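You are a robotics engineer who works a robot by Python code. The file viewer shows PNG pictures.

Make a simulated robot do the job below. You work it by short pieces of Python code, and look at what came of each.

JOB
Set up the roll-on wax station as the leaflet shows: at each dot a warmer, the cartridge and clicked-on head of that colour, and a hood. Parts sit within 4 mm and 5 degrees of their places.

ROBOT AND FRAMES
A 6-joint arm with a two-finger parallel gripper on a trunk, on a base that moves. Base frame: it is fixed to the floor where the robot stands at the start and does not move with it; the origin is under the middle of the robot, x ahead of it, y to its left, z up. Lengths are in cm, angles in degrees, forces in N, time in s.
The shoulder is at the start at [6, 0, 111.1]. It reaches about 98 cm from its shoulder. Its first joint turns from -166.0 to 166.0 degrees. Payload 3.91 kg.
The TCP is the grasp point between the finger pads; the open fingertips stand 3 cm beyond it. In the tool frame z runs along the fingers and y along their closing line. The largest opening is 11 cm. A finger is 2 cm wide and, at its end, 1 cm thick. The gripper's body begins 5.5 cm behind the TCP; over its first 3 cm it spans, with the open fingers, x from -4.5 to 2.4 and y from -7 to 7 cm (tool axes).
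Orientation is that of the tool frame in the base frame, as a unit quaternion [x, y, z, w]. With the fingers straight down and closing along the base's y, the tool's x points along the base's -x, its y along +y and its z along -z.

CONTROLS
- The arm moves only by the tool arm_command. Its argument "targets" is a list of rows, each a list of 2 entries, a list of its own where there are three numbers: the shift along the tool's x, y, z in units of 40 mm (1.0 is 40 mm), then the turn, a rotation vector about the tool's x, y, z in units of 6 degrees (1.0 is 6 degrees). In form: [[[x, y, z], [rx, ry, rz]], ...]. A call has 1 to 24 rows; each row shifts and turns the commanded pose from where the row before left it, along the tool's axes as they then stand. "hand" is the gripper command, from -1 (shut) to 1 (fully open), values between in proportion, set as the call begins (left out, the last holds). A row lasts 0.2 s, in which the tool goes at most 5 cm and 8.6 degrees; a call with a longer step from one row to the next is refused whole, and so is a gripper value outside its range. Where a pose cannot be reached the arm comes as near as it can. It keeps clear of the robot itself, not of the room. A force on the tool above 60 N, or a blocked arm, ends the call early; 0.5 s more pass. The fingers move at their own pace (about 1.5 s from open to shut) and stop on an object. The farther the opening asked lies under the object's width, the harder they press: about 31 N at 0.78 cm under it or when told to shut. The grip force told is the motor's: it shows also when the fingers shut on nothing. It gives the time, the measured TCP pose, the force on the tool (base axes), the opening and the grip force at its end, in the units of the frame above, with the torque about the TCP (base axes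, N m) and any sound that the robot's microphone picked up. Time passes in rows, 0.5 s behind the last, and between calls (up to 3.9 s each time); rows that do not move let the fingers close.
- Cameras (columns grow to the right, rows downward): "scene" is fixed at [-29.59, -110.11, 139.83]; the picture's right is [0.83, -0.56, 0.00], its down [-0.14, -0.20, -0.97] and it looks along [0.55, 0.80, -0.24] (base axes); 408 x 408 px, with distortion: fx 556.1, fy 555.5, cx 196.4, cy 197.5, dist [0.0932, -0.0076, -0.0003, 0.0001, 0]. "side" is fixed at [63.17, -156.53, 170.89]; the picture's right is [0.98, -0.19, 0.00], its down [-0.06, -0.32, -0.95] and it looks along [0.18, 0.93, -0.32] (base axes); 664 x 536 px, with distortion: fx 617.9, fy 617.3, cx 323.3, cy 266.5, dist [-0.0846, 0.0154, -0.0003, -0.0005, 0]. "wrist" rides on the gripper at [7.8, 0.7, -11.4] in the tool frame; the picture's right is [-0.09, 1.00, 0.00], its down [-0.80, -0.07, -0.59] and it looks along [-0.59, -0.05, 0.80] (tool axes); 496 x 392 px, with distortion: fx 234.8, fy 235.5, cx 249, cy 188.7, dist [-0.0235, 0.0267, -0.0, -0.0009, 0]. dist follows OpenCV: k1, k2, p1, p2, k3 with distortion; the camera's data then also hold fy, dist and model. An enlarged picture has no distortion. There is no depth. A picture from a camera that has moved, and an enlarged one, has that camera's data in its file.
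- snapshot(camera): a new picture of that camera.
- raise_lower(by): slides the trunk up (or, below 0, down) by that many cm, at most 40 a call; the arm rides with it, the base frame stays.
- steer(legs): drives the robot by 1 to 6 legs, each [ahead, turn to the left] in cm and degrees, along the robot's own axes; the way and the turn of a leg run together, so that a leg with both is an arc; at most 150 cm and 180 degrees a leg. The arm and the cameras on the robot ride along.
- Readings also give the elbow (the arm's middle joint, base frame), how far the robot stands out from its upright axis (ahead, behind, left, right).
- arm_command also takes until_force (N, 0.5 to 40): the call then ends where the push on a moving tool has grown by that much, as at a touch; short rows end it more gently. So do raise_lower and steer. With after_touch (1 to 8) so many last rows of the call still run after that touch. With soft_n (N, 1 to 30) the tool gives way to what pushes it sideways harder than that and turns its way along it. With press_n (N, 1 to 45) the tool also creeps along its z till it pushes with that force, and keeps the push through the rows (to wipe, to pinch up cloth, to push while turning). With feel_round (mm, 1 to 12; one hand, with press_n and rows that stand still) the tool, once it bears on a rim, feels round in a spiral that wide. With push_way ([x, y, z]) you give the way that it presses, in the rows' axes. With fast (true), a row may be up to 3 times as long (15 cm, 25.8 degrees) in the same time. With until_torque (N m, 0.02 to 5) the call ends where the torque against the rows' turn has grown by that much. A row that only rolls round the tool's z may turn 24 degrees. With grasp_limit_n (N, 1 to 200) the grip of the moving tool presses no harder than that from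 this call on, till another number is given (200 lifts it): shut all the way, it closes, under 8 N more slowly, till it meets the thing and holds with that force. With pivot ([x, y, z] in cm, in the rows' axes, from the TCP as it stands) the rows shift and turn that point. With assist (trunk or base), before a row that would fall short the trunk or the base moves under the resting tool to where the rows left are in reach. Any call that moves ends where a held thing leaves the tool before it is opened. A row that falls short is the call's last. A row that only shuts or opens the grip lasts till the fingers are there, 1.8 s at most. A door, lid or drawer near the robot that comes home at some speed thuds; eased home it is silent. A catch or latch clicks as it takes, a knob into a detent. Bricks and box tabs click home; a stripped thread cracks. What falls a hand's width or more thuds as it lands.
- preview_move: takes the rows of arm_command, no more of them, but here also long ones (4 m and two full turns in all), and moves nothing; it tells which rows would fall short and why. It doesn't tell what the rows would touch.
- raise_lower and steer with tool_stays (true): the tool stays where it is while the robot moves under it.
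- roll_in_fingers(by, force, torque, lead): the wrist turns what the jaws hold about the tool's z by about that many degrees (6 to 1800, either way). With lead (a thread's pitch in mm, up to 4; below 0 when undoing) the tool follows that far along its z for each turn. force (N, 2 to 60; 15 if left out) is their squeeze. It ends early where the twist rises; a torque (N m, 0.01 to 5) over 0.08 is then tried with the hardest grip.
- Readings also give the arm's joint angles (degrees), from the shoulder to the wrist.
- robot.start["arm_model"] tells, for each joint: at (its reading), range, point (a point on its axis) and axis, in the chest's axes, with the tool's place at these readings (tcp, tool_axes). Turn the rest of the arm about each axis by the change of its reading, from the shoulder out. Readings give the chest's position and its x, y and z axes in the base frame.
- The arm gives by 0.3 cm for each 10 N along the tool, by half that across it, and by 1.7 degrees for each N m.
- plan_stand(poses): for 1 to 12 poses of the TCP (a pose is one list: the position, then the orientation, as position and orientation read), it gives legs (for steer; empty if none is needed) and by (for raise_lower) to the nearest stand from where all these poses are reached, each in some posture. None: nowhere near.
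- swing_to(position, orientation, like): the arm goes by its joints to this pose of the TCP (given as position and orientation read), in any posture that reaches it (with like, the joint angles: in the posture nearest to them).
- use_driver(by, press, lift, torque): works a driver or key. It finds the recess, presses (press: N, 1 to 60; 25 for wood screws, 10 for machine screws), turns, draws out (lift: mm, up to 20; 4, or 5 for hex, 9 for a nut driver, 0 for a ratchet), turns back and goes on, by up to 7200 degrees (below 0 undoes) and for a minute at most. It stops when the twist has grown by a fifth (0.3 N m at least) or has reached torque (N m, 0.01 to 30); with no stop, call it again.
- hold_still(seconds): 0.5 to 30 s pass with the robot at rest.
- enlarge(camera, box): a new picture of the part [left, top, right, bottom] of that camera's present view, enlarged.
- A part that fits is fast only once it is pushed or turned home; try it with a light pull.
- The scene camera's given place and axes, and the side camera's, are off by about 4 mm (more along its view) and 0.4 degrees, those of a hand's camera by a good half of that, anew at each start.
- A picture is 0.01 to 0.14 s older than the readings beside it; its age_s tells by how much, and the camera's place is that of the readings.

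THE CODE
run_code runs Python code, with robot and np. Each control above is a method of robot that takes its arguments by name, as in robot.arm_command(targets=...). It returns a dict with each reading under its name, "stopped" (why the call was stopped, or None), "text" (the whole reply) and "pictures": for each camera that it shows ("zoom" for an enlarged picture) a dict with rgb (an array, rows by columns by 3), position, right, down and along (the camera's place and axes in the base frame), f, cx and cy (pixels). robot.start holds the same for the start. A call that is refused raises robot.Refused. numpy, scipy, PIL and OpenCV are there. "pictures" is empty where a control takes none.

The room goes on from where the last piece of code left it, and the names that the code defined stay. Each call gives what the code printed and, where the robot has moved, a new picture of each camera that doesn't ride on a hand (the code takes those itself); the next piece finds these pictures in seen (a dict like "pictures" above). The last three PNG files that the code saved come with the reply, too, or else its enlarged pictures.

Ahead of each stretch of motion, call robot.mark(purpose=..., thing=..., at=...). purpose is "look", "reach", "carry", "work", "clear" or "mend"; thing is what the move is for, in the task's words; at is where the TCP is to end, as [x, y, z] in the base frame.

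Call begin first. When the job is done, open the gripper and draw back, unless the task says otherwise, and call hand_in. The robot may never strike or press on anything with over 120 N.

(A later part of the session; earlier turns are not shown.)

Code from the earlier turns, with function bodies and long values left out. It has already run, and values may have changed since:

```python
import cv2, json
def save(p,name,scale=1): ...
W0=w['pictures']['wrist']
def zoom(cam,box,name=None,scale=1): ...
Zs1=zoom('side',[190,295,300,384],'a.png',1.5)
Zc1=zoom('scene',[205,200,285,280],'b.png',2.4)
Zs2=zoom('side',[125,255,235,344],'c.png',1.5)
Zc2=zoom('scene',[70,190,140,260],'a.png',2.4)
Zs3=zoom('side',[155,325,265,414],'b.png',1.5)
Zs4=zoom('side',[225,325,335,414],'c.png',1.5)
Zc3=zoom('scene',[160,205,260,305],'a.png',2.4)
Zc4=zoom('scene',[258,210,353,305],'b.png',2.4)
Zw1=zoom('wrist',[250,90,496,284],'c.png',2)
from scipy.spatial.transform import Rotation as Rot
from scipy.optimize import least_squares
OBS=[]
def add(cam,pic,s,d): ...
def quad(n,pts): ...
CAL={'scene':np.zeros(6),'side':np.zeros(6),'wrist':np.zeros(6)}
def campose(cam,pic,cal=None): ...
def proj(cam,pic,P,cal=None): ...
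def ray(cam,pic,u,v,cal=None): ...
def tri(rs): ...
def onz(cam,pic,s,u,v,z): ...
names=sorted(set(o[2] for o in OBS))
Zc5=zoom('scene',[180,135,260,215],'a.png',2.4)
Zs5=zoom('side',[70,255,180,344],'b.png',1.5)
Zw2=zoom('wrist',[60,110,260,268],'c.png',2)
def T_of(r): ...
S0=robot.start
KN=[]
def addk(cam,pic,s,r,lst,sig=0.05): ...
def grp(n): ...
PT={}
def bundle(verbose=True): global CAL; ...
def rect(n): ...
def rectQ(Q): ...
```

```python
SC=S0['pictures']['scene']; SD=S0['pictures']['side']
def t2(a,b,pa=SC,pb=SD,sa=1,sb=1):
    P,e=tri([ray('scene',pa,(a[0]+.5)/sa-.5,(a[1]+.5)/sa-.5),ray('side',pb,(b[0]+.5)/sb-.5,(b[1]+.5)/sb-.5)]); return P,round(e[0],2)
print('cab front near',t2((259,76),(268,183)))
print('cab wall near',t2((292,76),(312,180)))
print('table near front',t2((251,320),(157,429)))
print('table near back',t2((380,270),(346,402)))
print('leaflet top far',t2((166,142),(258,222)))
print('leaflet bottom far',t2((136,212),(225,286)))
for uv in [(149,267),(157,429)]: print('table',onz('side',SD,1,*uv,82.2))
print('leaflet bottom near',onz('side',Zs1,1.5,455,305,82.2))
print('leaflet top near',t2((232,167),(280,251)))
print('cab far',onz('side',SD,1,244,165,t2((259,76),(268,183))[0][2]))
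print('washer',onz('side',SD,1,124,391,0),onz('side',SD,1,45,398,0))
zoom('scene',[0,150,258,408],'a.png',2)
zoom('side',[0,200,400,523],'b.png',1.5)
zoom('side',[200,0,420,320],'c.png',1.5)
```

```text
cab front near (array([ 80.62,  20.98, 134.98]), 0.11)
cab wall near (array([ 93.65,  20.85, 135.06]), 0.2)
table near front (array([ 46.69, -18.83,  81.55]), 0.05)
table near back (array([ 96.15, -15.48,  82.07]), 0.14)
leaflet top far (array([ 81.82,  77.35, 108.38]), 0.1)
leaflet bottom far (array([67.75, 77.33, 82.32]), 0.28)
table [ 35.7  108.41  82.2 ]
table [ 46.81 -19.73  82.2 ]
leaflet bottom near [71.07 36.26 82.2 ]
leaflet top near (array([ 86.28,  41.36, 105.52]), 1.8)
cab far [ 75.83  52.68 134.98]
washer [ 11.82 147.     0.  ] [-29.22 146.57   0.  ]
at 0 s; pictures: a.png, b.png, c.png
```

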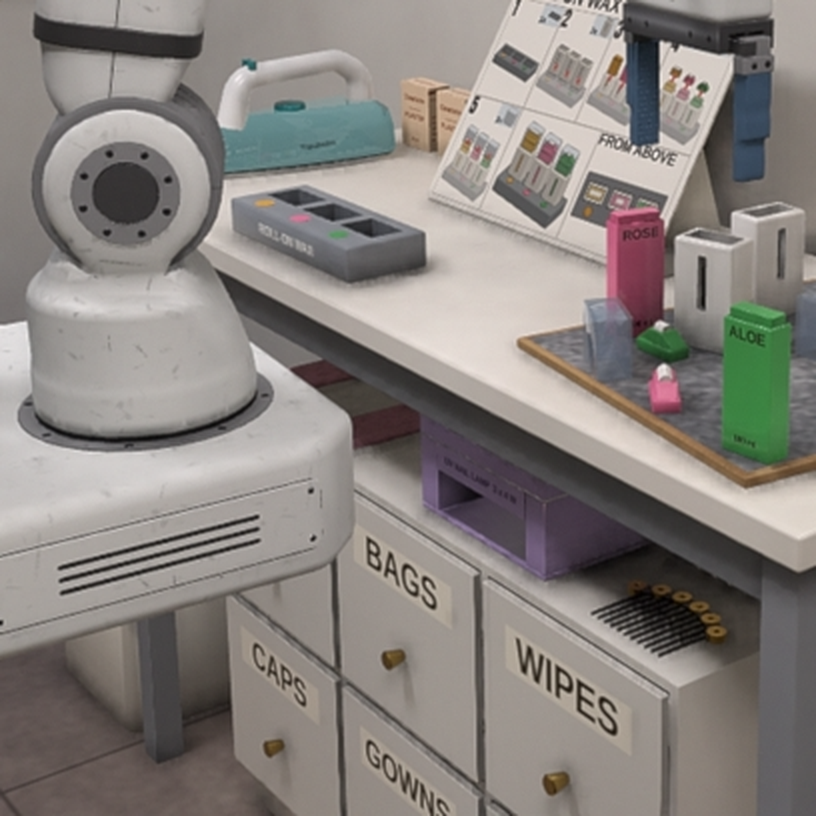

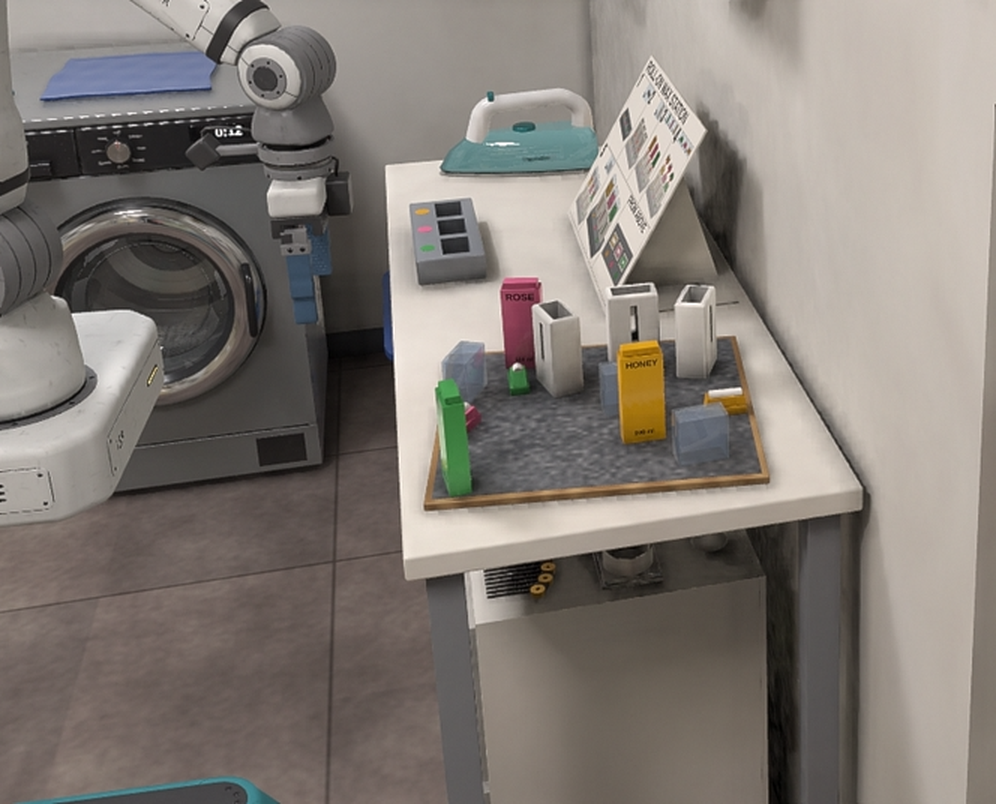

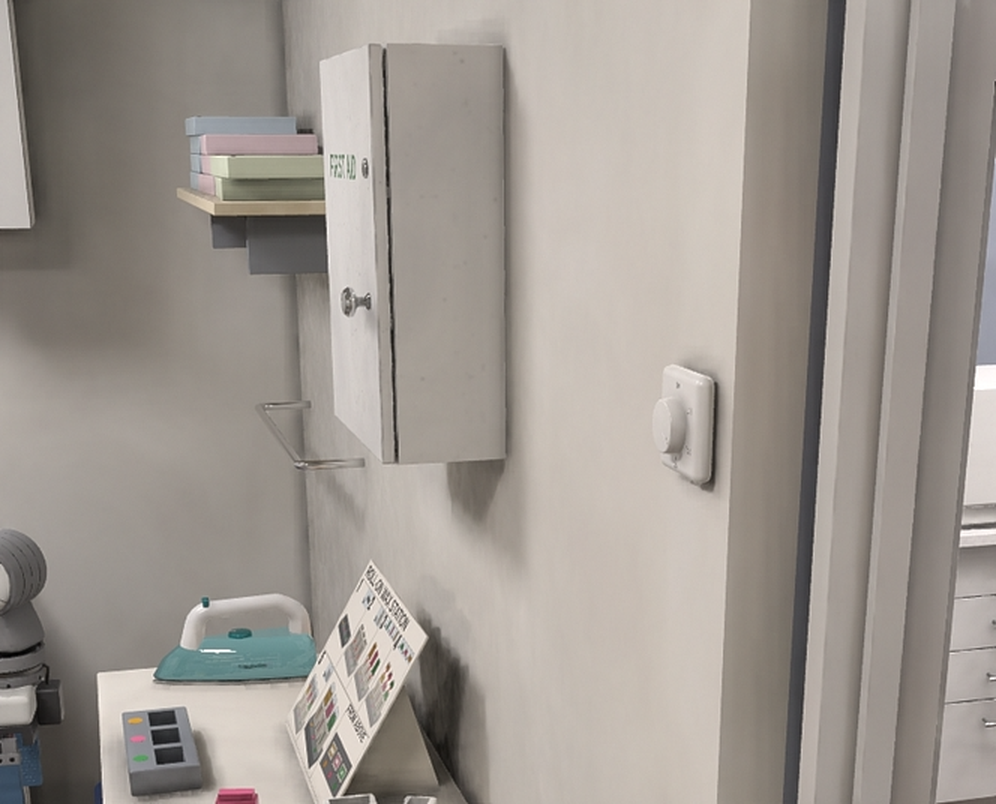

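```python
ZT=83.04
def show(l,cam,pic,s,z=ZT):
    return np.array([onz(cam,pic,s,u,v,z) for u,v in l])
print('green head side',show([(417,337),(487,330)],'side',Zs3,1.5))
print('green head scene',show([(408,530),(515,574),(571,562)],'scene',Zc3,2.4))
print('pink head scene',show([(456,729),(546,727),(446,662)],'scene',Zc3,2.4))
print('pink head wrist',show([(428,127),(393,169)],'wrist',Zw1,2))
print('yellow head side',show([(665,403)],'side',Zs4,1.5),'scene',show([(401,500)],'scene',Zc4,2.4))
print('yellow roller ends',t2((388,402),(521,335),Zc4,Zs4,2.4,1.5),t2((487,378),(644,322),Zc4,Zs4,2.4,1.5))
print('yellow top corner',t2((512,392),(657,336),Zc4,Zs4,2.4,1.5),t2((402,421),(515,349),Zc4,Zs4,2.4,1.5))
print('green roller near end',t2((503,472),(442,240),Zc3,Zs3,2.4,1.5))
print('hood3 top',t2((572,449),(407,433),Zc4,Zs4,2.4,1.5),t2((700,404),(595,406),Zc4,Zs4,2.4,1.5),t2((476,416),(382,390),Zc4,Zs4,2.4,1.5),t2((605,372),(566,361),Zc4,Zs4,2.4,1.5))
print('hood3 bot',t2((559,650),(412,602),Zc4,Zs4,2.4,1.5),t2((688,598),(597,571),Zc4,Zs4,2.4,1.5),t2((466,618),(387,556),Zc4,Zs4,2.4,1.5))
print('hood2 bot',show([(567,749),(666,781),(828,728)],'scene',Zc1,2.4))
print('hood1 bot',show([(286,633),(397,622),(248,560)],'scene',Zc3,2.4))
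print('honey bottom',t2((237,621),(206,519),Zc4,Zs4,2.4,1.5),t2((361,583),(362,499),Zc4,Zs4,2.4,1.5),show([(176,598)],'scene',Zc4,2.4))
print('honey shoulder',t2((252,230),(193,199),Zc4,Zs4,2.4,1.5),t2((377,197),(351,180),Zc4,Zs4,2.4,1.5),t2((190,210),(180,172),Zc4,Zs4,2.4,1.5))
print('WA bottom',show([(194,545),(262,620),(371,592)],'side',Zs1,1.5))
print('WC bottom',show([(716,543),(830,550),(866,475)],'side',Zs1,1.5))
print('base corners top',t2((570,533),(335,471),Zc2,Zs2,2.4,1.5),t2((916,457),(592,444),Zc2,Zs2,2.4,1.5),t2((58,309),(306,253),Zc2,Zs2,2.4,1.5), 'bottom',t2((572,690),(348,562),Zc2,Zs2,2.4,1.5))
```

```text
green head side [[57.84 12.58 83.04]
 [60.16 12.63 83.04]]
green head scene [[57.71 17.32 83.04]
 [58.22 12.52 83.04]
 [60.19 12.43 83.04]]
pink head scene [[49.96  3.73 83.04]
 [52.09  2.49 83.04]
 [52.55  7.92 83.04]]
pink head wrist [[49.97  3.61 83.04]
 [51.85  2.37 83.04]]
yellow head side [[86.01  2.64 83.04]] scene [[81.41  2.39 83.04]]
yellow roller ends (array([81.4 ,  3.09, 85.77]), 0.02) (array([85.45,  3.25, 85.72]), 0.01)
yellow top corner (array([85.78,  2.57, 85.47]), 0.06) (array([81.11,  2.26, 85.61]), 0.09)
green roller near end (array([58.86, 14.12, 85.7 ]), 0.09)
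hood3 top (array([76.56, -8.62, 88.92]), 0.11) (array([82.39, -7.67, 88.75]), 0.08) (array([76.1 , -5.59, 88.93]), 0.0) (array([81.9 , -4.66, 88.83]), 0.01)
hood3 bot (array([76.53, -8.63, 83.21]), 0.04) (array([82.32, -7.76, 83.16]), 0.03) (array([76.07, -5.65, 83.2 ]), 0.0)
hood2 bot [[68.75  7.89 83.04]
 [69.33  4.94 83.04]
 [74.9   5.55 83.04]]
hood1 bot [[50.02 12.26 83.04]
 [53.14 11.23 83.04]
 [52.32 17.82 83.04]]
honey bottom (array([70.73, -2.42, 83.24]), 0.02) (array([75.66, -2.  , 83.17]), 0.04) [[70.83  0.11 83.04]]
honey shoulder (array([70.82, -2.26, 94.22]), 0.05) (array([75.7 , -1.86, 94.2 ]), 0.05) (array([70.55, -0.14, 94.2 ]), 0.01)
WA bottom [[61.04 16.64 83.04]
 [63.16 10.76 83.04]
 [66.81 12.06 83.04]]
WC bottom [[78.55 13.39 83.04]
 [82.31 12.13 83.04]
 [84.25 17.51 83.04]]
base corners top (array([44.63, 50.83, 86.17]), 0.01) (array([54.49, 52.19, 86.03]), 0.05) (array([42.04, 75.82, 86.26]), 0.02) bottom (array([44.75, 51.26, 82.12]), 0.03)
at 0 s; pictures: none, as the robot has not moved
```

```python
Zw3=zoom('wrist',[200,0,400,158],'a.png',2)
def Rtool(phi):
    a=np.radians(phi); x=np.array([np.cos(a),np.sin(a),0]); z=np.array([0,0,-1.]); return np.array([x,np.cross(z,x),z]).T
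def Q(phi): return Rot.from_matrix(Rtool(phi)).as_quat().tolist()
poses=[[48.45,71.93,106]+Q(275.9),[48.45,71.93,92]+Q(275.9),[83.4,3.2,86.4]+Q(182),[83.4,3.2,102]+Q(182),[81.4,15.2,106]+Q(250.8),[79.2,-6.6,102]+Q(189),[52,-7.5,92]+Q(281)]
r=robot.plan_stand(poses=poses); print(r['text'])
print('trunk corner',t2((108,290),(42,372)), onz('scene',SC,1,111,290,92),onz('side',SD,1,62,332,93))
for uv in [(262,0),(290,2),(320,0)]: print(onz('wrist',W0,1,*uv,0),onz('wrist',W0,1,*uv,25))
print('knob wipes',tri([ray('scene',SC,176,397),ray('wrist',W0,351,65)]))
print('knob bags',tri([ray('scene',SC,125,357),ray('wrist',W0,452,45)]))
```

```text
legs: [[0.0, 45.0], [21.21, 0.0], [0.0, -45.0]]
by: 0.0
trunk corner (array([17.37, -4.87, 91.92]), 1.01) [16.99 -7.79 92.  ] [17.63 20.11 93.  ]
[28.88 -8.3   0.  ] [29.72 -9.43 25.  ]
[30.5   3.23  0.  ] [31.02 -0.24 25.  ]
[30.96 15.53  0.  ] [31.38  9.58 25.  ]
knob wipes (array([48.49, 16.97, 41.43]), [0.011836032582901569, 0.011836032582899825])
knob bags (array([45.96, 45.65, 41.71]), [0.03862062508870483, 0.03862062508871281])
at 0 s; pictures: scene, side, a.png
```

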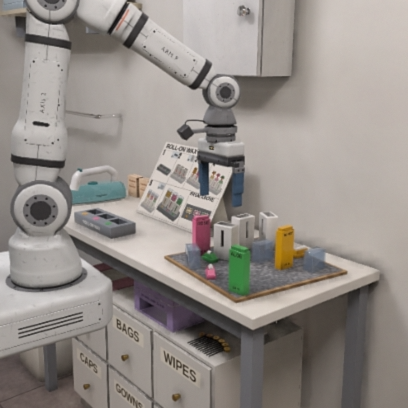

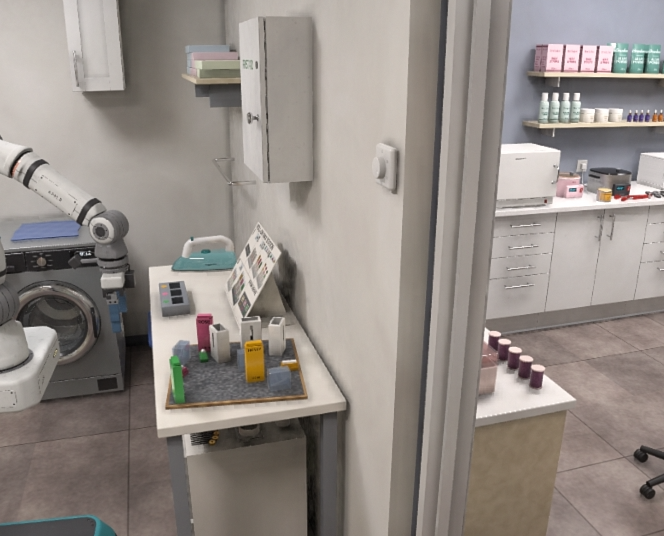

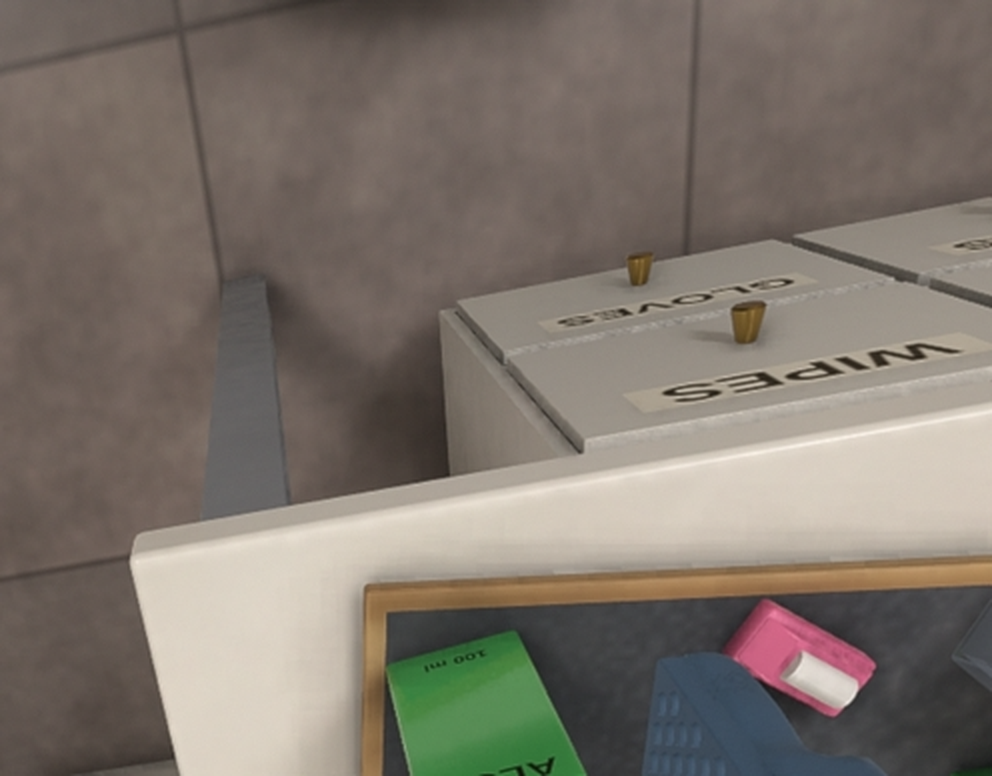

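```python
robot.mark(purpose='reach',thing='warmer',at=[44.4,46.2,113])
r=robot.steer(legs=[[0,59],[22,0]]); print(r['text']); cur=r
W1=robot.snapshot(camera='wrist')['pictures']['wrist']; save(W1,'a.png',2)
```

```text
clock: 5.1
position: [44.6, 46.21, 112.96]
orientation: [-0.495, 0.869, -0.001, 0.0]
ft_force: [0.0, -0.5, 0.7]
ft_torque: [0.02, -0.01, 0.03]
opening: 11.0
finger_force: 0.0
joint angles: [22.8, 1.1, 0.0, 122.8, -0.2, 56.1, -22.7]
elbow: [18.12, 26.55, 151.03]
trunk travel left (down, up): [-53.6, 7.4]
robot x, y, heading: [11.45, 18.65, 59.4]
stands out: [45.9, 26.0, 26.3, 26.3]
chest position: [11.31, 19.01, 110.99]
chest axes: [[0.5107, 0.8598, 0.0004], [-0.8598, 0.5107, 0.0], [-0.0002, -0.0004, 1.0]]
at 5 s; pictures: scene, side, a.png
```

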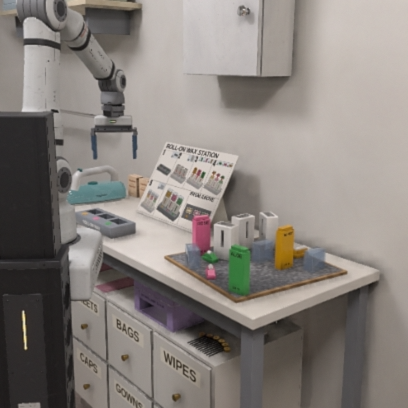

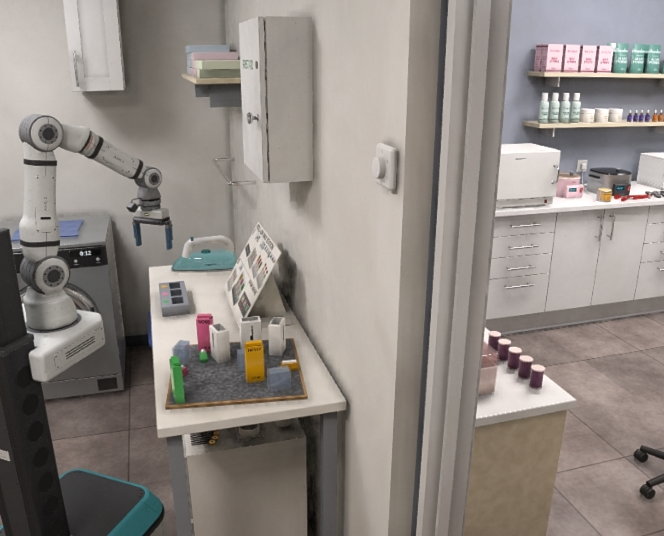

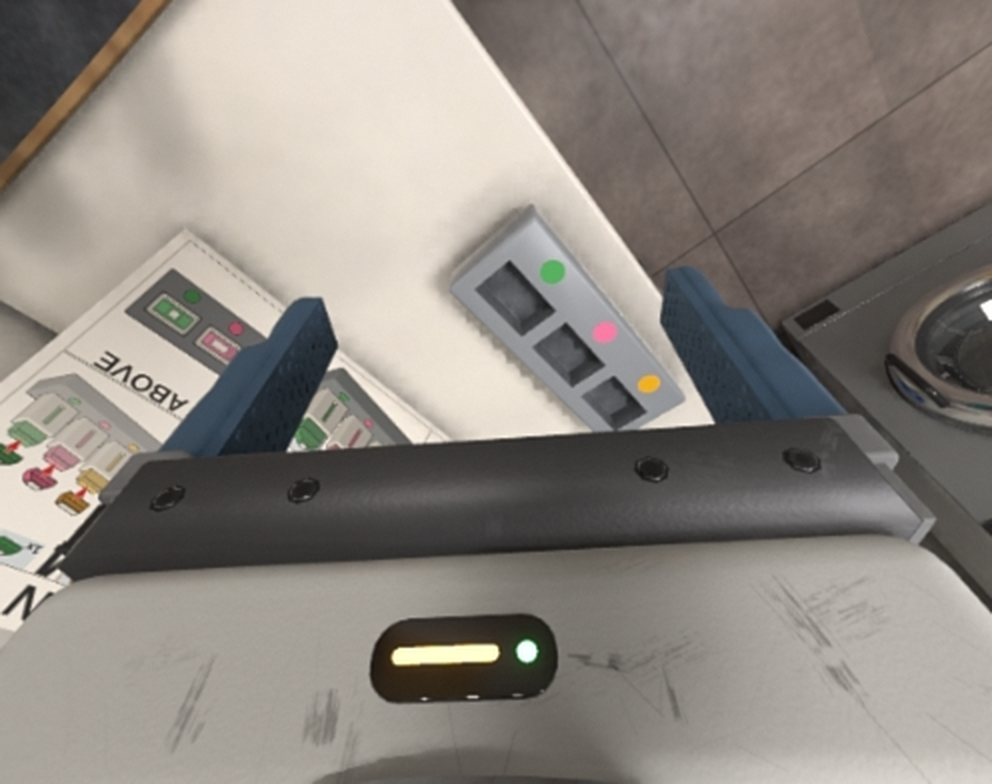

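```python
R1=cur
Zw4=zoom('wrist',[215,100,360,215],'a.png',2)
zoom('scene',[170,138,240,208],'b.png',2.4)
Zc6=zoom('scene',[80,100,150,170],'c.png',2.4)
```

```text
at 5 s; pictures: a.png, b.png, c.png
```

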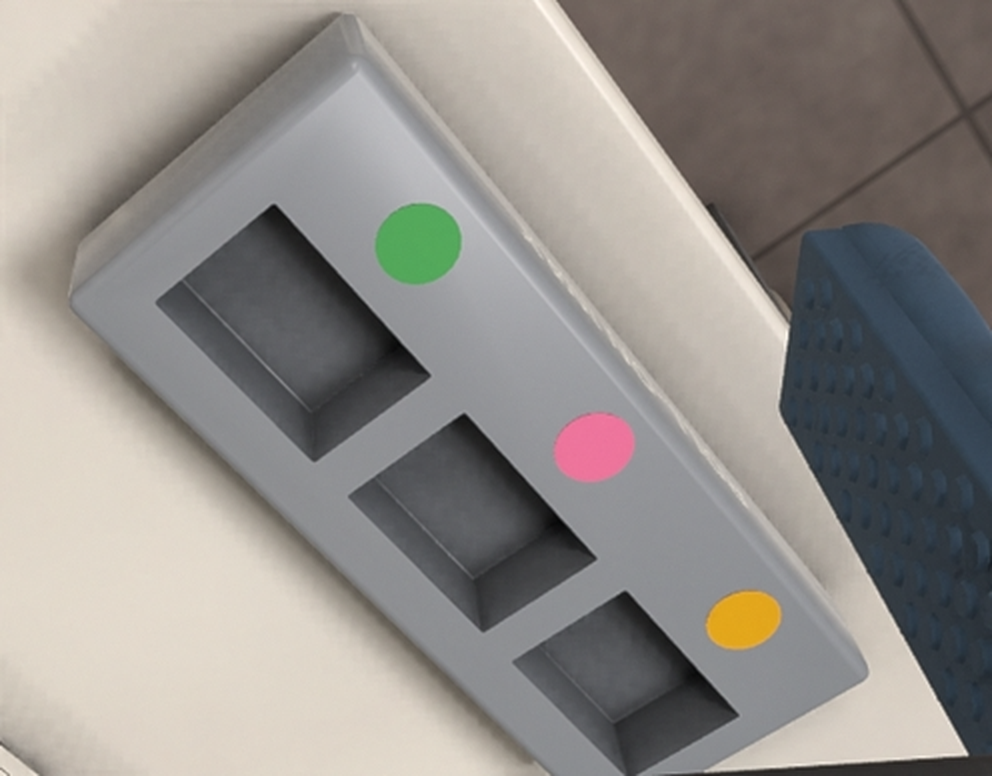

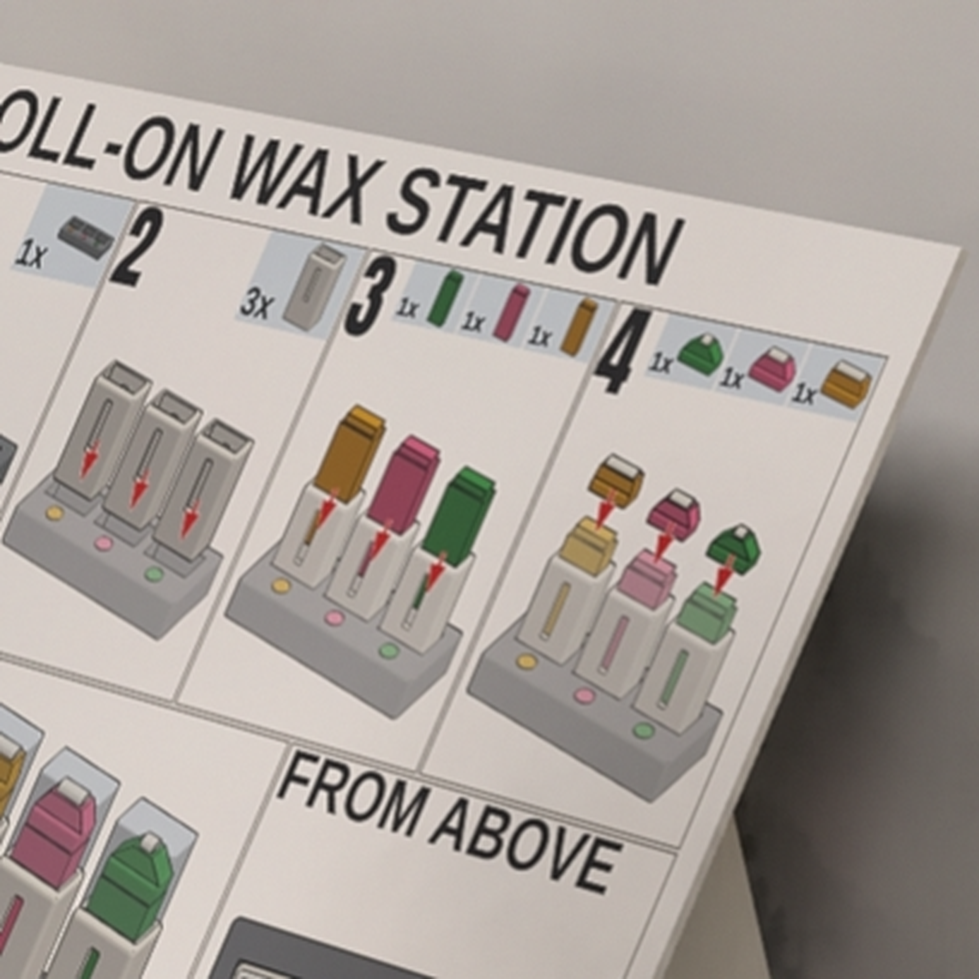

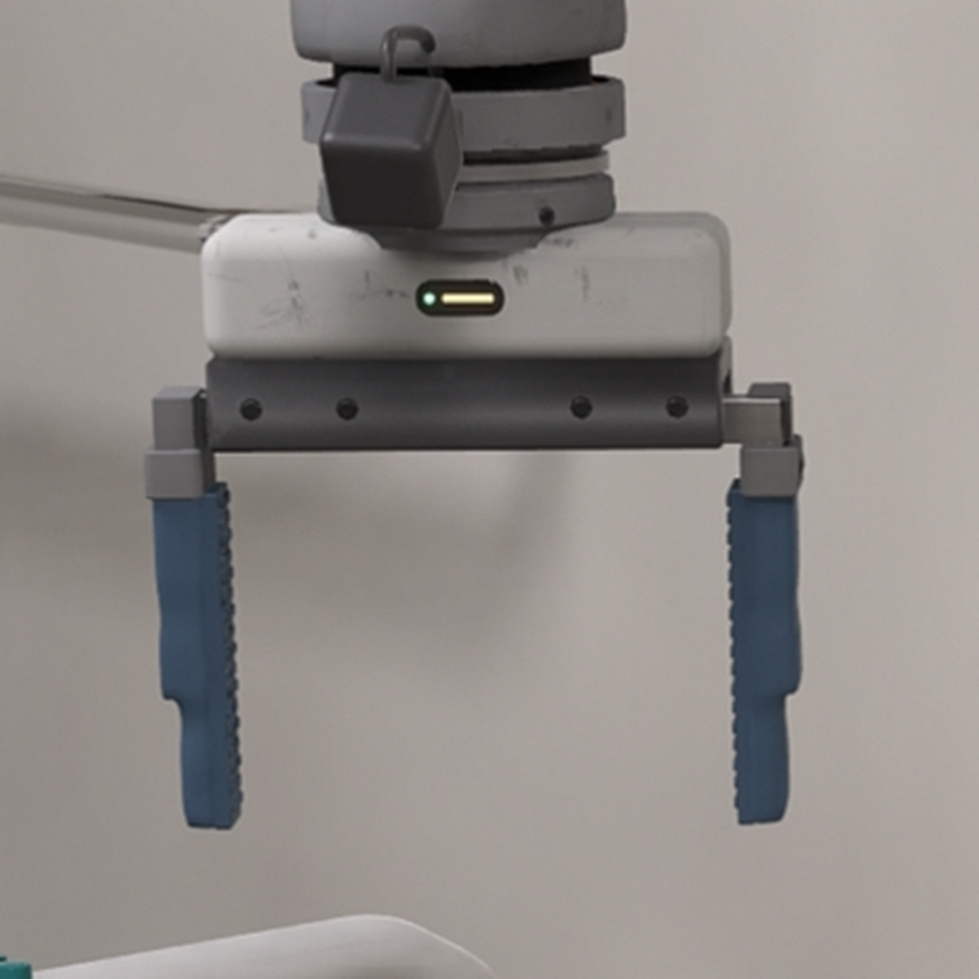

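```python
Zs6=zoom('side',[100,180,210,269],'a.png',1.5)
for cam,pic,s in (('scene',Zc6,2.4),('side',Zs6,1.5)):
    p,R=T_of(R1)
    for q in [(1,5.5,3),(-1,5.5,3),(1,-5.5,3),(-1,-5.5,3)]: print(cam,q,(proj(cam,pic,p+R@q)[0]+.5)*s-.5)
for n in ['PY','PP','PG']: print(n,((proj('wrist',Zw4,[PT[n+str(i)] for i in range(4)])+.5)*2-.5).round(0).tolist())
```

```text
scene (1, 5.5, 3) [229.31 826.63]
scene (-1, 5.5, 3) [239.74 811.23]
scene (1, -5.5, 3) [730.09 822.61]
scene (-1, -5.5, 3) [734.92 807.32]
side (1, 5.5, 3) [357.31 595.48]
side (-1, 5.5, 3) [389.38 580.8 ]
side (1, -5.5, 3) [609.16 624.48]
side (-1, -5.5, 3) [639.58 609.29]
PY [[733.0, 693.0], [620.0, 760.0], [504.0, 642.0], [619.0, 567.0]]
PP [[590.0, 535.0], [474.0, 611.0], [338.0, 473.0], [456.0, 386.0]]
PG [[421.0, 348.0], [303.0, 436.0], [143.0, 276.0], [262.0, 174.0]]
at 5 s; pictures: a.png
```

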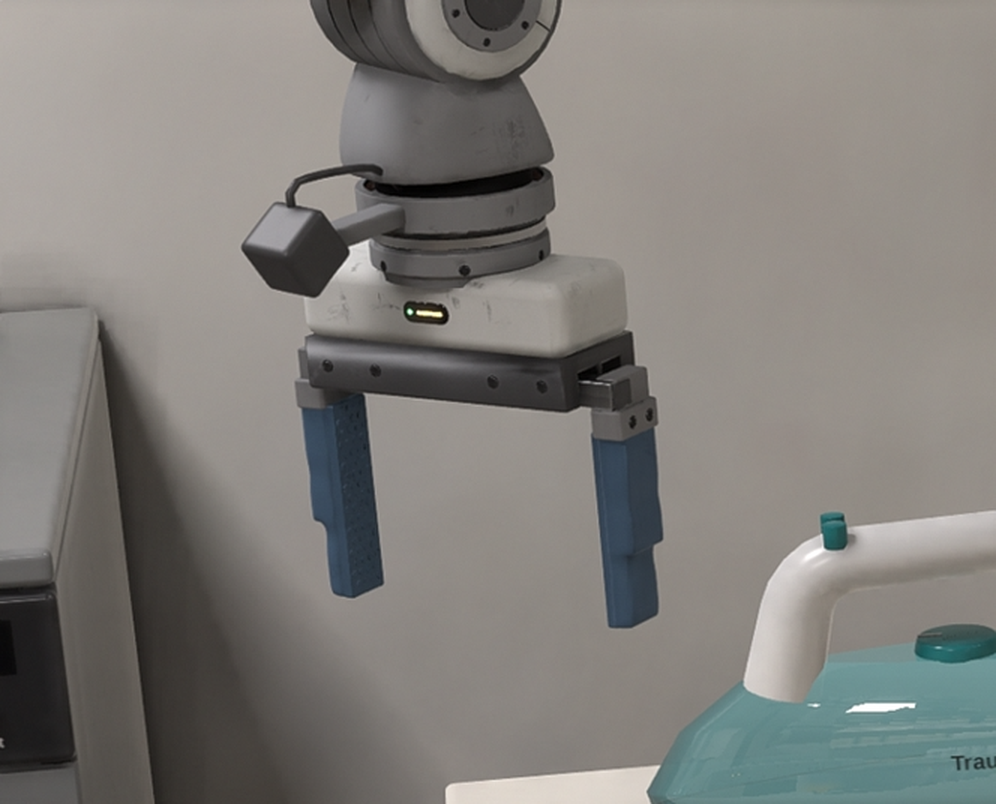

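```python
add('wrist',Zw4,2,{**quad('PY',[(740,715),None,(512,662),(626,590)]),**quad('PP',[(597,559),(483,633),(348,496),(465,412)]),**quad('PG',[(432,376),(314,463),(155,302),(275,203)]),**quad('dot',[(744,620),(594.5,447),(418.5,243.5)])})
POSES=[S0,R1]; PICPOSE={id(Zw1):0,id(Zw4):1}
GO=[] # gripper obs: cam,pic,pose idx,name,u,v
def addg(cam,pic,s,k,d):
    for n,(u,v) in d.items(): GO.append((cam,pic,k,n,(u+.5)/s-.5,(v+.5)/s-.5))
GP=np.array([1.0,5.57,3.0,2.2,2.55,4.65,-6.5]); GP0=GP.copy(); GPS=np.array([.05,.05,.03,1,1,1,1])
def gpt(n,g):
    if n[0]=='f': return np.array([g[0]*(1 if n[1]=='+' else -1),g[1]*(1 if n[2]=='+' else -1),g[2]])
    return np.array([g[3],[g[5],g[4],-g[4],-g[5]][int(n[1])],g[6]])
addg('wrist',Zw2,2,0,{'f+-':(498,187),'f--':(542,309),'s2':(455,663.5),'s3':(120.5,684)})
addg('wrist',Zw1,2,0,{'f++':(339,177),'f-+':(328,286),'s1':(310.5,578),'s0':(613,560)})
addg('wrist',Zw4,2,1,{'f++':(803,231),'f-+':(779,407)})
addg('scene',Zc5,2.4,0,{'f++':(271,743),'f-+':(354,733),'f+-':(635,871),'s0':(238,257),'s1':(304,272),'s2':(471,314),'s3':(544,331)})
addg('side',Zs5,1.5,0,{'f-+':(519,513)})
addg('scene',Zc6,2.4,1,{'f++':(231,829),'f+-':(738,825),'s0':(251,408.5),'s1':(347,408.5),'s2':(581.5,407.5),'s3':(677,406.5)})
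addg('side',Zs6,1.5,1,{'f++':(353,598),'f-+':(384,584),'f+-':(609,628),'s0':(327.5,366),'s1':(375,371),'s2':(493,382),'s3':(542,386.5)})
PD=np.zeros((0,6))
from scipy.sparse import lil_matrix
def bundle(verbose=True):
    global CAL,GP,PD
    cnt={}
    for o in OBS: cnt[o[2]]=cnt.get(o[2],0)+1
    ns=[n for n in sorted(cnt) if cnt[n]>1]
    X0=np.array([PT[n] if n in PT else tri([ray(o[0],o[1],o[3],o[4]) for o in OBS if o[2]==n])[0] for n in ns])
    ix={n:i for i,n in enumerate(ns)}; cams=['scene','side','wrist']; pics={}
    for o in OBS:
        if o[2] in ix: pics.setdefault(id(o[1]),(o[0],o[1],[]))[2].append((ix[o[2]],o[3],o[4]))
    gp={}
    for o in GO: gp.setdefault(id(o[1]),(o[0],o[1],o[2],[],[])); gp[id(o[1])][3].append(o[3]); gp[id(o[1])][4].append(o[4:])
    G={}
    for n in ns:
        if grp(n): G.setdefault(grp(n),[]).append(ix[n])
    TS=[T_of(r) for r in POSES]; K=len(POSES)
    def res(x,rep=False):
        cal={c:x[6*i:6*i+6] for i,c in enumerate(cams)}; g=x[18:25]; D=x[25:25+6*K].reshape(-1,6); X=x[25+6*K:].reshape(-1,3); r=[(g-GP0)/GPS,(D/[.04,.04,.04,.1,.1,.1]).ravel()]
        DR=[Rot.from_rotvec(np.radians(d[3:])).as_matrix() for d in D]
        for c in cams: r.append(cal[c]/(np.array([.4,.4,.7,.4,.4,.4])*(0.55 if c=='wrist' else 1)))
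        for cam,pic,l in pics.values():
            l=np.array(l); P=X[l[:,0].astype(int)]; dist=np.linalg.norm(P-pic['position'],axis=1)[:,None]
            if cam=='wrist':
                k=PICPOSE[id(pic)]; P=(P-TS[k][0]-D[k,:3])@DR[k]+TS[k][0]
            e=(proj(cam,pic,P,cal)-l[:,1:])/pic['f']*dist
            if rep: print(cam,len(l),'rms cm',np.sqrt((e**2).mean()).round(3),'max',np.abs(e).max().round(3),ns[int(l[np.abs(e).max(1).argmax(),0])])
            r.append((e/(0.04 if cam=='wrist' else 0.04)).ravel())
        for cam,pic,k,nn,uv in gp.values():
            q=np.array([gpt(n,g) for n in nn])@TS[k][1].T
            P=TS[k][0]+(q if cam=='wrist' else q@DR[k].T+D[k,:3])
            e=(proj(cam,pic,P,cal)-np.array(uv))/pic['f']*np.linalg.norm(P-pic['position'],axis=1)[:,None]
            if rep: print('grip',cam,k,np.abs(e).max().round(3))
            r.append(e.ravel()/(0.025 if cam=='wrist' else 0.04))
        for gg,l in G.items(): r.append((X[l,2]-X[l,2].mean())/0.02)
        return np.concatenate(r)
    D0=np.zeros((K,6)); D0[:len(PD)]=PD
    s=least_squares(res,np.concatenate([CAL[c] for c in cams]+[GP,D0.ravel(),X0.ravel()]),loss='soft_l1',f_scale=2,max_nfev=25)
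    CAL={c:s.x[6*i:6*i+6] for i,c in enumerate(cams)}; GP=s.x[18:25]; PD=s.x[25:25+6*K].reshape(-1,6)
    for n in ns: PT[n]=s.x[25+6*K:].reshape(-1,3)[ix[n]]
    if verbose: res(s.x,True)
    print(CAL); print(GP); print(PD)
import time
t=time.time(); bundle(); print(time.time()-t)
for n in ['PY','PP','PG','WA','WB','WC','CR','CH','CA']: print(n,*rect(n))
for n in ['T0','T2','T3','dot0','dot1','dot2']: print(n,PT[n])
for n,uv in (('PG1',(311,414)),('PP1',(472,577)),('PY1',(614,722))):
    c,d=ray('wrist',Zw4,(uv[0]+.5)/2-.5,(uv[1]+.5)/2-.5); print(tri([(c,d),(PT[n],np.array([0,0,1.]))]))
```

```text
scene 15 rms cm 0.016 max 0.042 PG0
side 15 rms cm 0.016 max 0.029 PY2
scene 12 rms cm 0.018 max 0.045 WC1
side 20 rms cm 0.014 max 0.026 CH1
scene 10 rms cm 0.029 max 0.063 T3
scene 5 rms cm 0.013 max 0.022 CH0
side 5 rms cm 0.014 max 0.021 CA2
side 1 rms cm 0.012 max 0.012 T2
wrist 6 rms cm 0.019 max 0.042 T3
wrist 14 rms cm 0.011 max 0.027 PG1
grip wrist 0 0.026
grip wrist 0 0.074
grip wrist 1 0.116
grip scene 0 0.042
grip side 0 0.017
grip scene 1 0.03
grip side 1 0.037
{'scene': array([-0.15,  0.18, -0.15,  0.15, -0.33, -0.25]), 'side': array([-0.25,  0.48,  0.02, -0.17,  0.16,  0.06]), 'wrist': array([ 0.08, -0.03,  0.54, -0.06,  0.12, -0.14])}
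[ 0.97  5.58  2.99  2.35  2.53  4.6  -6.42]
[[ 0.02 -0.   -0.01  0.03 -0.17 -0.01]
 [-0.02  0.    0.02 -0.15  0.02 -0.05]]
1.9010486602783203
PY [48.59 72.81 86.2 ] 95.8 6.47 4.15
PP [49.38 64.85 86.2 ] 95.8 6.5 4.12
PG [50.18 56.89 86.2 ] 95.8 6.5 4.1
WA [64.05 14.15 93.53] 109.7 5.16 2.53
WB [73.73 18.51 93.53] 3.0 5.08 2.48
WC [81.58 15.57 93.52] 70.8 5.12 2.51
CR [59.97 21.01 94.97] 172.4 4.24 1.5
CH [73.24 -0.83 94.97] 5.1 4.26 1.61
CA [52.05 -7.41 94.97] 101.3 4.21 1.65
T0 [49.97 25.89 82.99]
T2 [ 86.38 -12.26  82.98]
T3 [ 48.58 -10.81  82.99]
dot0 [44.5  72.42 86.2 ]
dot1 [45.29 64.45 86.2 ]
dot2 [46.1  56.47 86.2 ]
(array([51.88, 60.34, 83.65]), [0.018699988853445915, 0.018699988853450075])
(array([51.1 , 68.31, 83.44]), [0.01654598915779426, 0.016545989157806112])
(array([50.29, 76.27, 83.5 ]), [0.0608500441345988, 0.060850044134586924])
at 5 s; pictures: none, as the robot has not moved
```

```python
def hv(o): return float(np.clip(o/11*2-1,-1,1))
def phi_of(R): return np.degrees(np.arctan2(R[1,0],R[0,0]))%360
def rep(r):
    p,R=T_of(r); print('t',r['clock'],'pos',p,'phi %.2f'%phi_of(R),'tilt',np.degrees(R[:2,2]),'F',r['ft_force'],'T',r['ft_torque'],'open',r['opening'],r['finger_force'],'stopped',r['stopped'])
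    for l in r['text'].split('\n'):
        if l.split(':')[0] not in ('clock','position','orientation','ft_force','ft_torque','opening','finger_force','joint angles','elbow','trunk travel left (down, up)','robot x, y, heading','stands out','chest position','chest axes'): print('   >',l)
def rows_from(poses,start):
    p,R=start; rows=[]
    for q,S in poses:
        rows.append([(R.T@(q-p)/4).tolist(),(np.degrees(Rot.from_matrix(R.T@S).as_rotvec())/6).tolist()]); p,R=q,S
    return rows
def curve(pts,rad):
    pts=[np.array(p,float) for p in pts]; out=[pts[0]]
    for i in range(1,len(pts)-1):
        a,b,c=pts[i-1:i+2]; la,lc=np.linalg.norm(a-b),np.linalg.norm(c-b)
        rr=rad[i-1] if hasattr(rad,'__len__') else rad
        ra=min(rr,la*(1 if i==1 else .5)); rc=min(rr,lc*(1 if i==len(pts)-2 else .5))
        A=b+(a-b)/la*ra; C=b+(c-b)/lc*rc
        for t in np.linspace(0,1,15): out.append((1-t)**2*A+2*t*(1-t)*b+t*t*C)
    out.append(pts[-1]); out=np.array(out)
    s=np.r_[0,np.cumsum(np.linalg.norm(np.diff(out,axis=0),axis=1)+1e-9)]
    return out,s
def plan(way,Rend,start,rad=4,vmax=4.6,wmax=8.2,turn=(0,1),nmin=2):
    p,R=start; C,s=curve([p]+list(way),rad); L=s[-1]
    rv=Rot.from_matrix(R.T@Rend).as_rotvec()
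    for n in range(nmin,80):
        k=min(3,n//2); v=np.ones(n)
        for i in range(k): v[i]=v[n-1-i]=(i+1)/(k+1)
        u=np.cumsum(v)/v.sum()
        w=np.clip((u-turn[0])/(turn[1]-turn[0]),0,1)
        if np.diff(np.r_[0,u]).max()*L<=vmax and np.diff(np.r_[0,w]).max()*np.degrees(np.linalg.norm(rv))<=wmax: break
    return [(np.array([np.interp(ui*L,s,C[:,j]) for j in range(3)]),R@Rot.from_rotvec(rv*wi).as_matrix()) for ui,wi in zip(u,w)]
CMD=None
def go(way,phi,opening=None,start=None,still=0,pre=0,kw={},**k):
    global cur,CMD
    start=start or T_of(cur); Rend=Rtool(phi) if np.isscalar(phi) else phi
    ps=plan(way,Rend,start,**k); Z=[[0,0,0],[0,0,0]]
    rows=[Z]*pre+rows_from(ps,start)+[Z]*still
    a=dict(kw)
    if opening is not None: a['hand']=hv(opening)
    print('rows',len(rows))
    while rows:
        cur=robot.arm_command(targets=rows[:24],**a); rows=rows[24:]; rep(cur)
        if cur['stopped']: break
    CMD=ps[-1]; return cur
c,yaw,_,_=rect('WA'); tgt=[c[0],c[1],98.5]
print(robot.preview_move(targets=rows_from(plan([[c[0],c[1],104],tgt],Rtool(yaw+180),T_of(cur),rad=5),T_of(cur)))['text'])
robot.mark(purpose='reach',thing='warmer',at=[c[0],c[1],92.5])
go([[c[0],c[1],104],tgt],yaw+180,opening=6.2,rad=5,turn=(0,.9))
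W2=robot.snapshot(camera='wrist')['pictures']['wrist']; save(W2,'a.png',2); R2=cur
```

```text
every row is in reach
rows 13
t 8.2 pos [63.89 14.26 98.42] phi 289.38 tilt [-0.09  0.07] F [0.4, 0.5, 0.5] T [0.0, 0.04, -0.01] open 6.19 0.1 stopped None
   > joints allow a turn about the tool's z of: [290.0, -50.0]
at 8 s; pictures: scene, side, a.png
```

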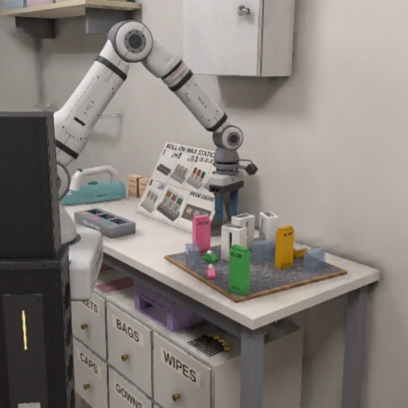

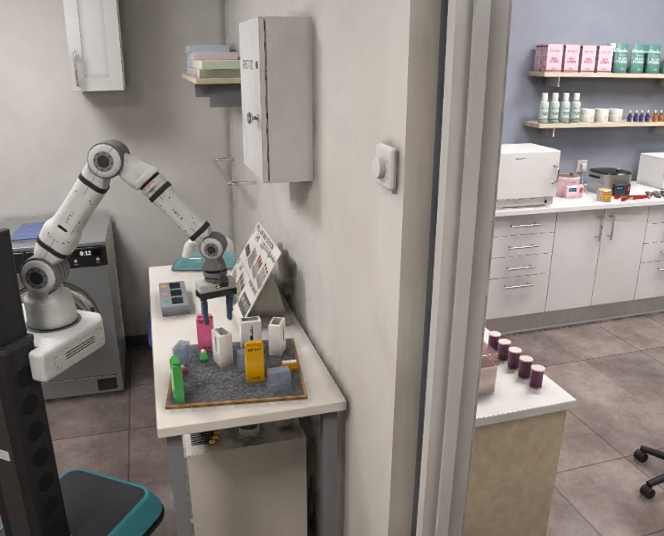

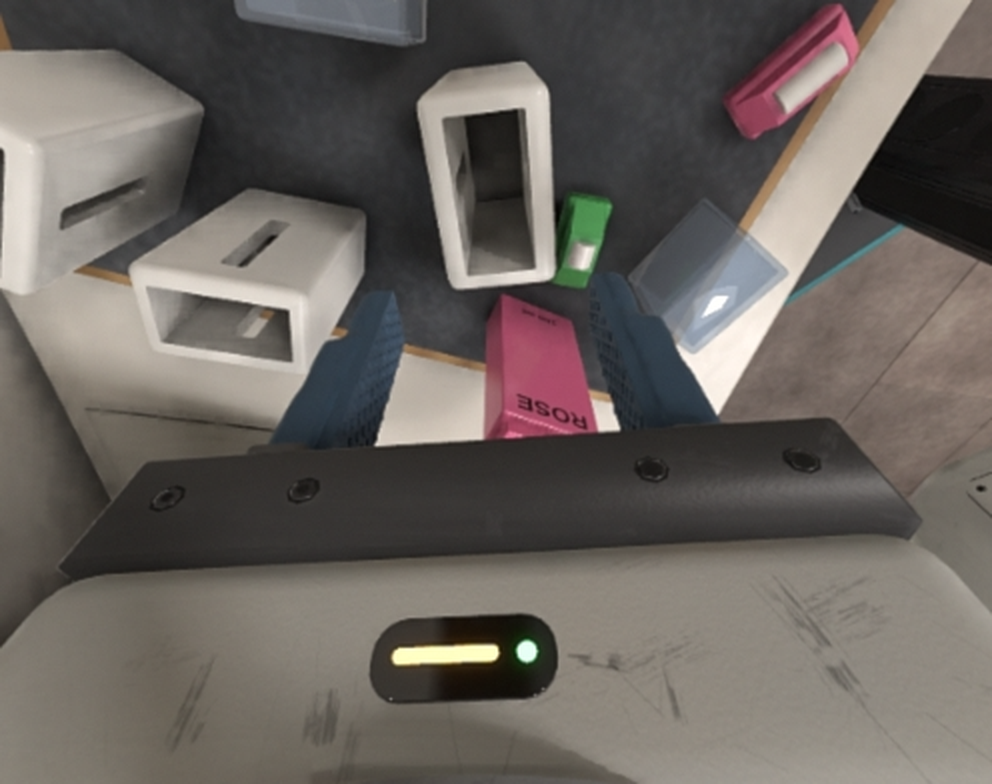

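```python
Zw5=zoom('wrist',[160,20,370,186],'a.png',2)
Zw6=zoom('wrist',[30,70,220,220],'b.png',2)
Zs7=zoom('side',[165,265,275,354],'c.png',1.5)
def pp(cam,pic,s,P): return ((proj(cam,pic,P)+.5)*s-.5).round(0).tolist()
print(pp('wrist',Zw5,2,[PT['WA%d'%i] for i in range(4)]))
print(pp('wrist',Zw6,2,[PT['WB%d'%i] for i in range(4)]))
print(R2['text'])
```

```text
[[496.0, 693.0], [348.0, 705.0], [303.0, 400.0], [478.0, 385.0]]
[[602.0, 565.0], [260.0, 510.0], [224.0, 364.0], [595.0, 428.0]]
clock: 8.2
position: [63.89, 14.26, 98.42]
orientation: [0.816, -0.578, -0.001, 0.0]
ft_force: [0.4, 0.5, 0.5]
ft_torque: [0.0, 0.04, -0.01]
opening: 6.19
finger_force: 0.1
joint angles: [70.8, 29.5, 0.0, 108.7, 0.1, 41.9, -121.1]
elbow: [37.03, 19.4, 143.98]
joints allow a turn about the tool's z of: [290.0, -50.0]
trunk travel left (down, up): [-53.6, 7.4]
robot x, y, heading: [11.45, 18.65, 59.4]
stands out: [28.4, 26.0, 26.3, 55.7]
chest position: [11.32, 19.03, 110.99]
chest axes: [[0.5107, 0.8597, 0.0001], [-0.8597, 0.5107, 0.0], [-0.0001, 0.0, 1.0]]
at 8 s; pictures: a.png, b.png, c.png
```

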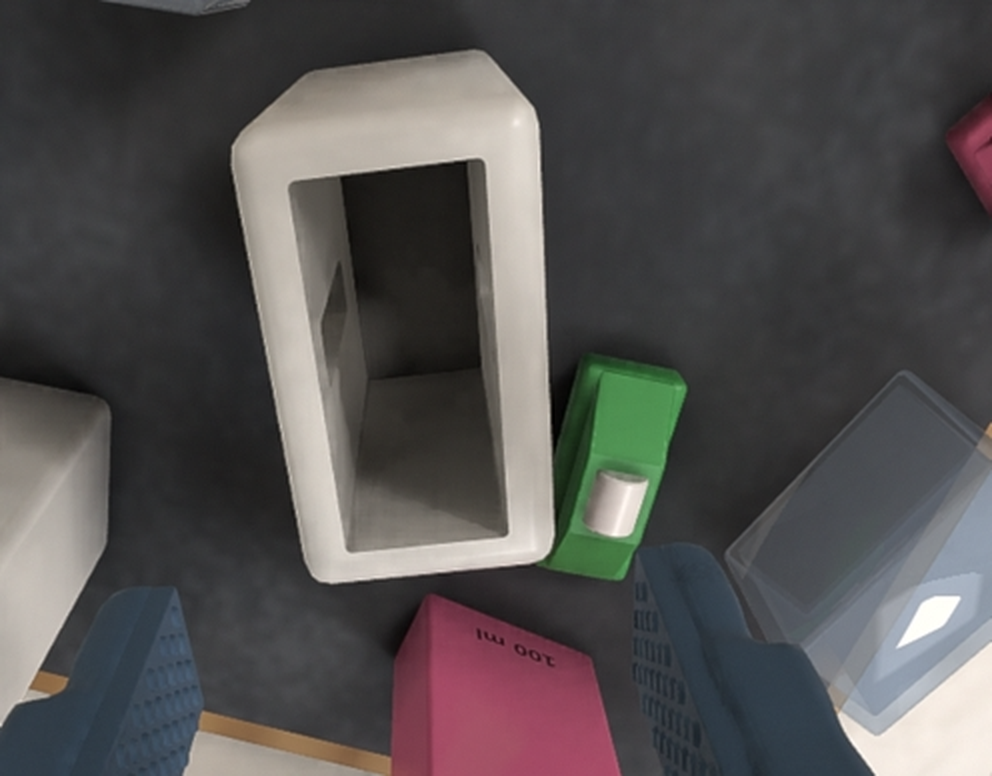

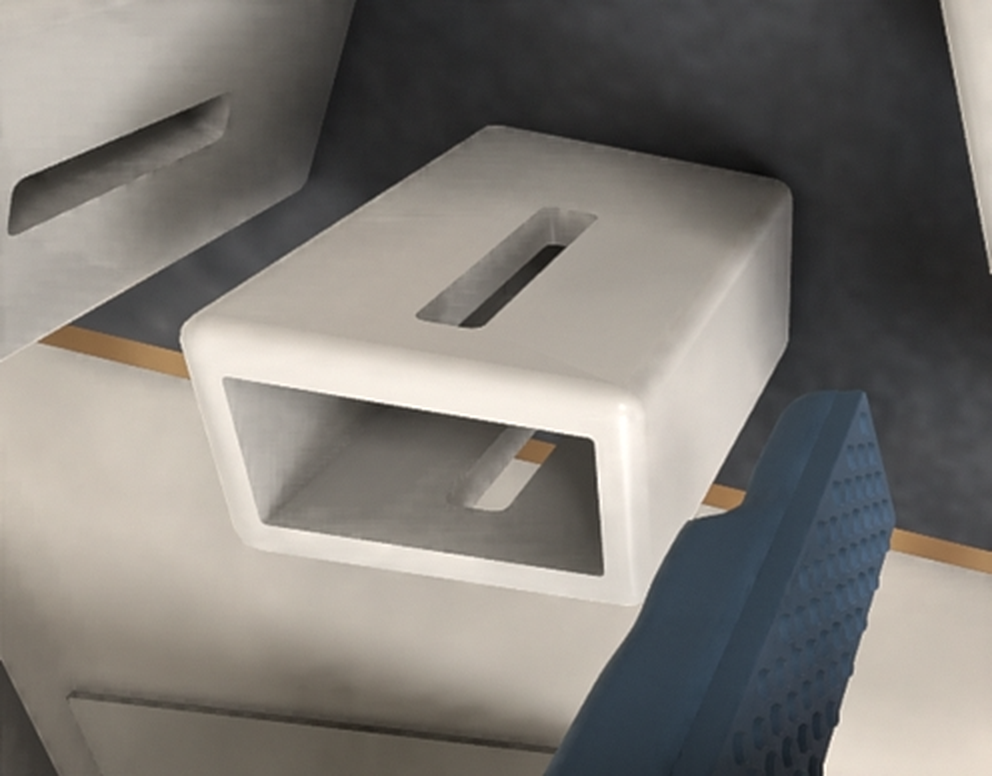

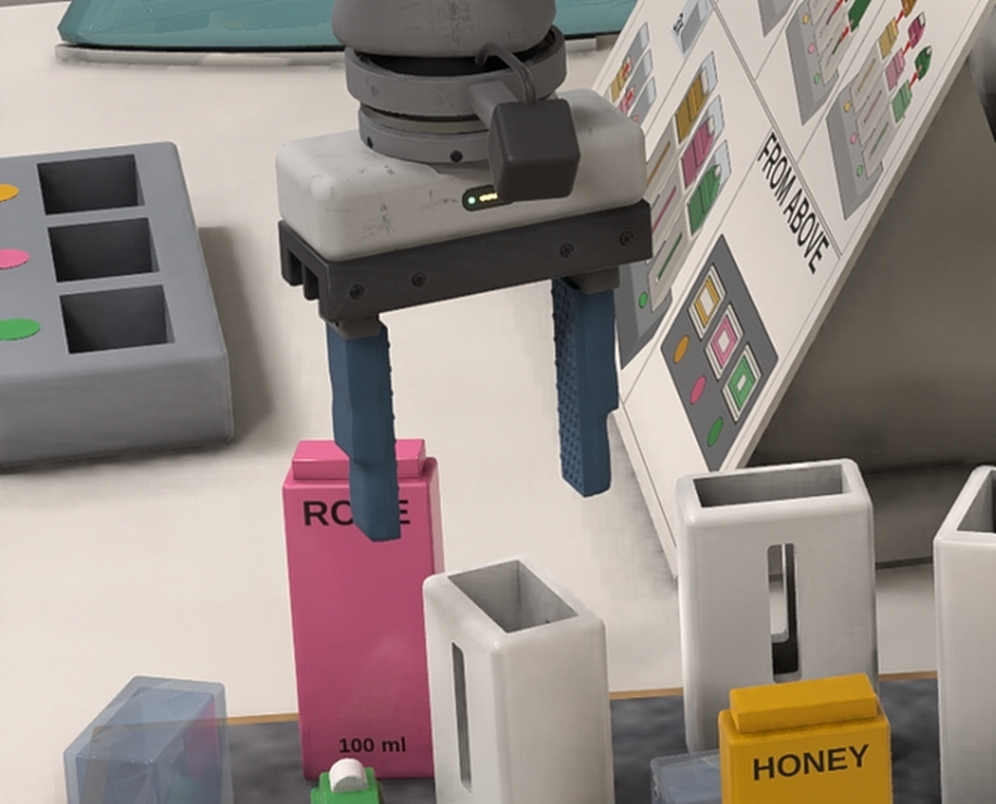

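```python
Zc7=zoom('scene',[195,165,265,235],'a.png',2.4)
Zw7=zoom('wrist',[260,0,490,182],'b.png',2)
```

```text
at 8 s; pictures: a.png, b.png
```

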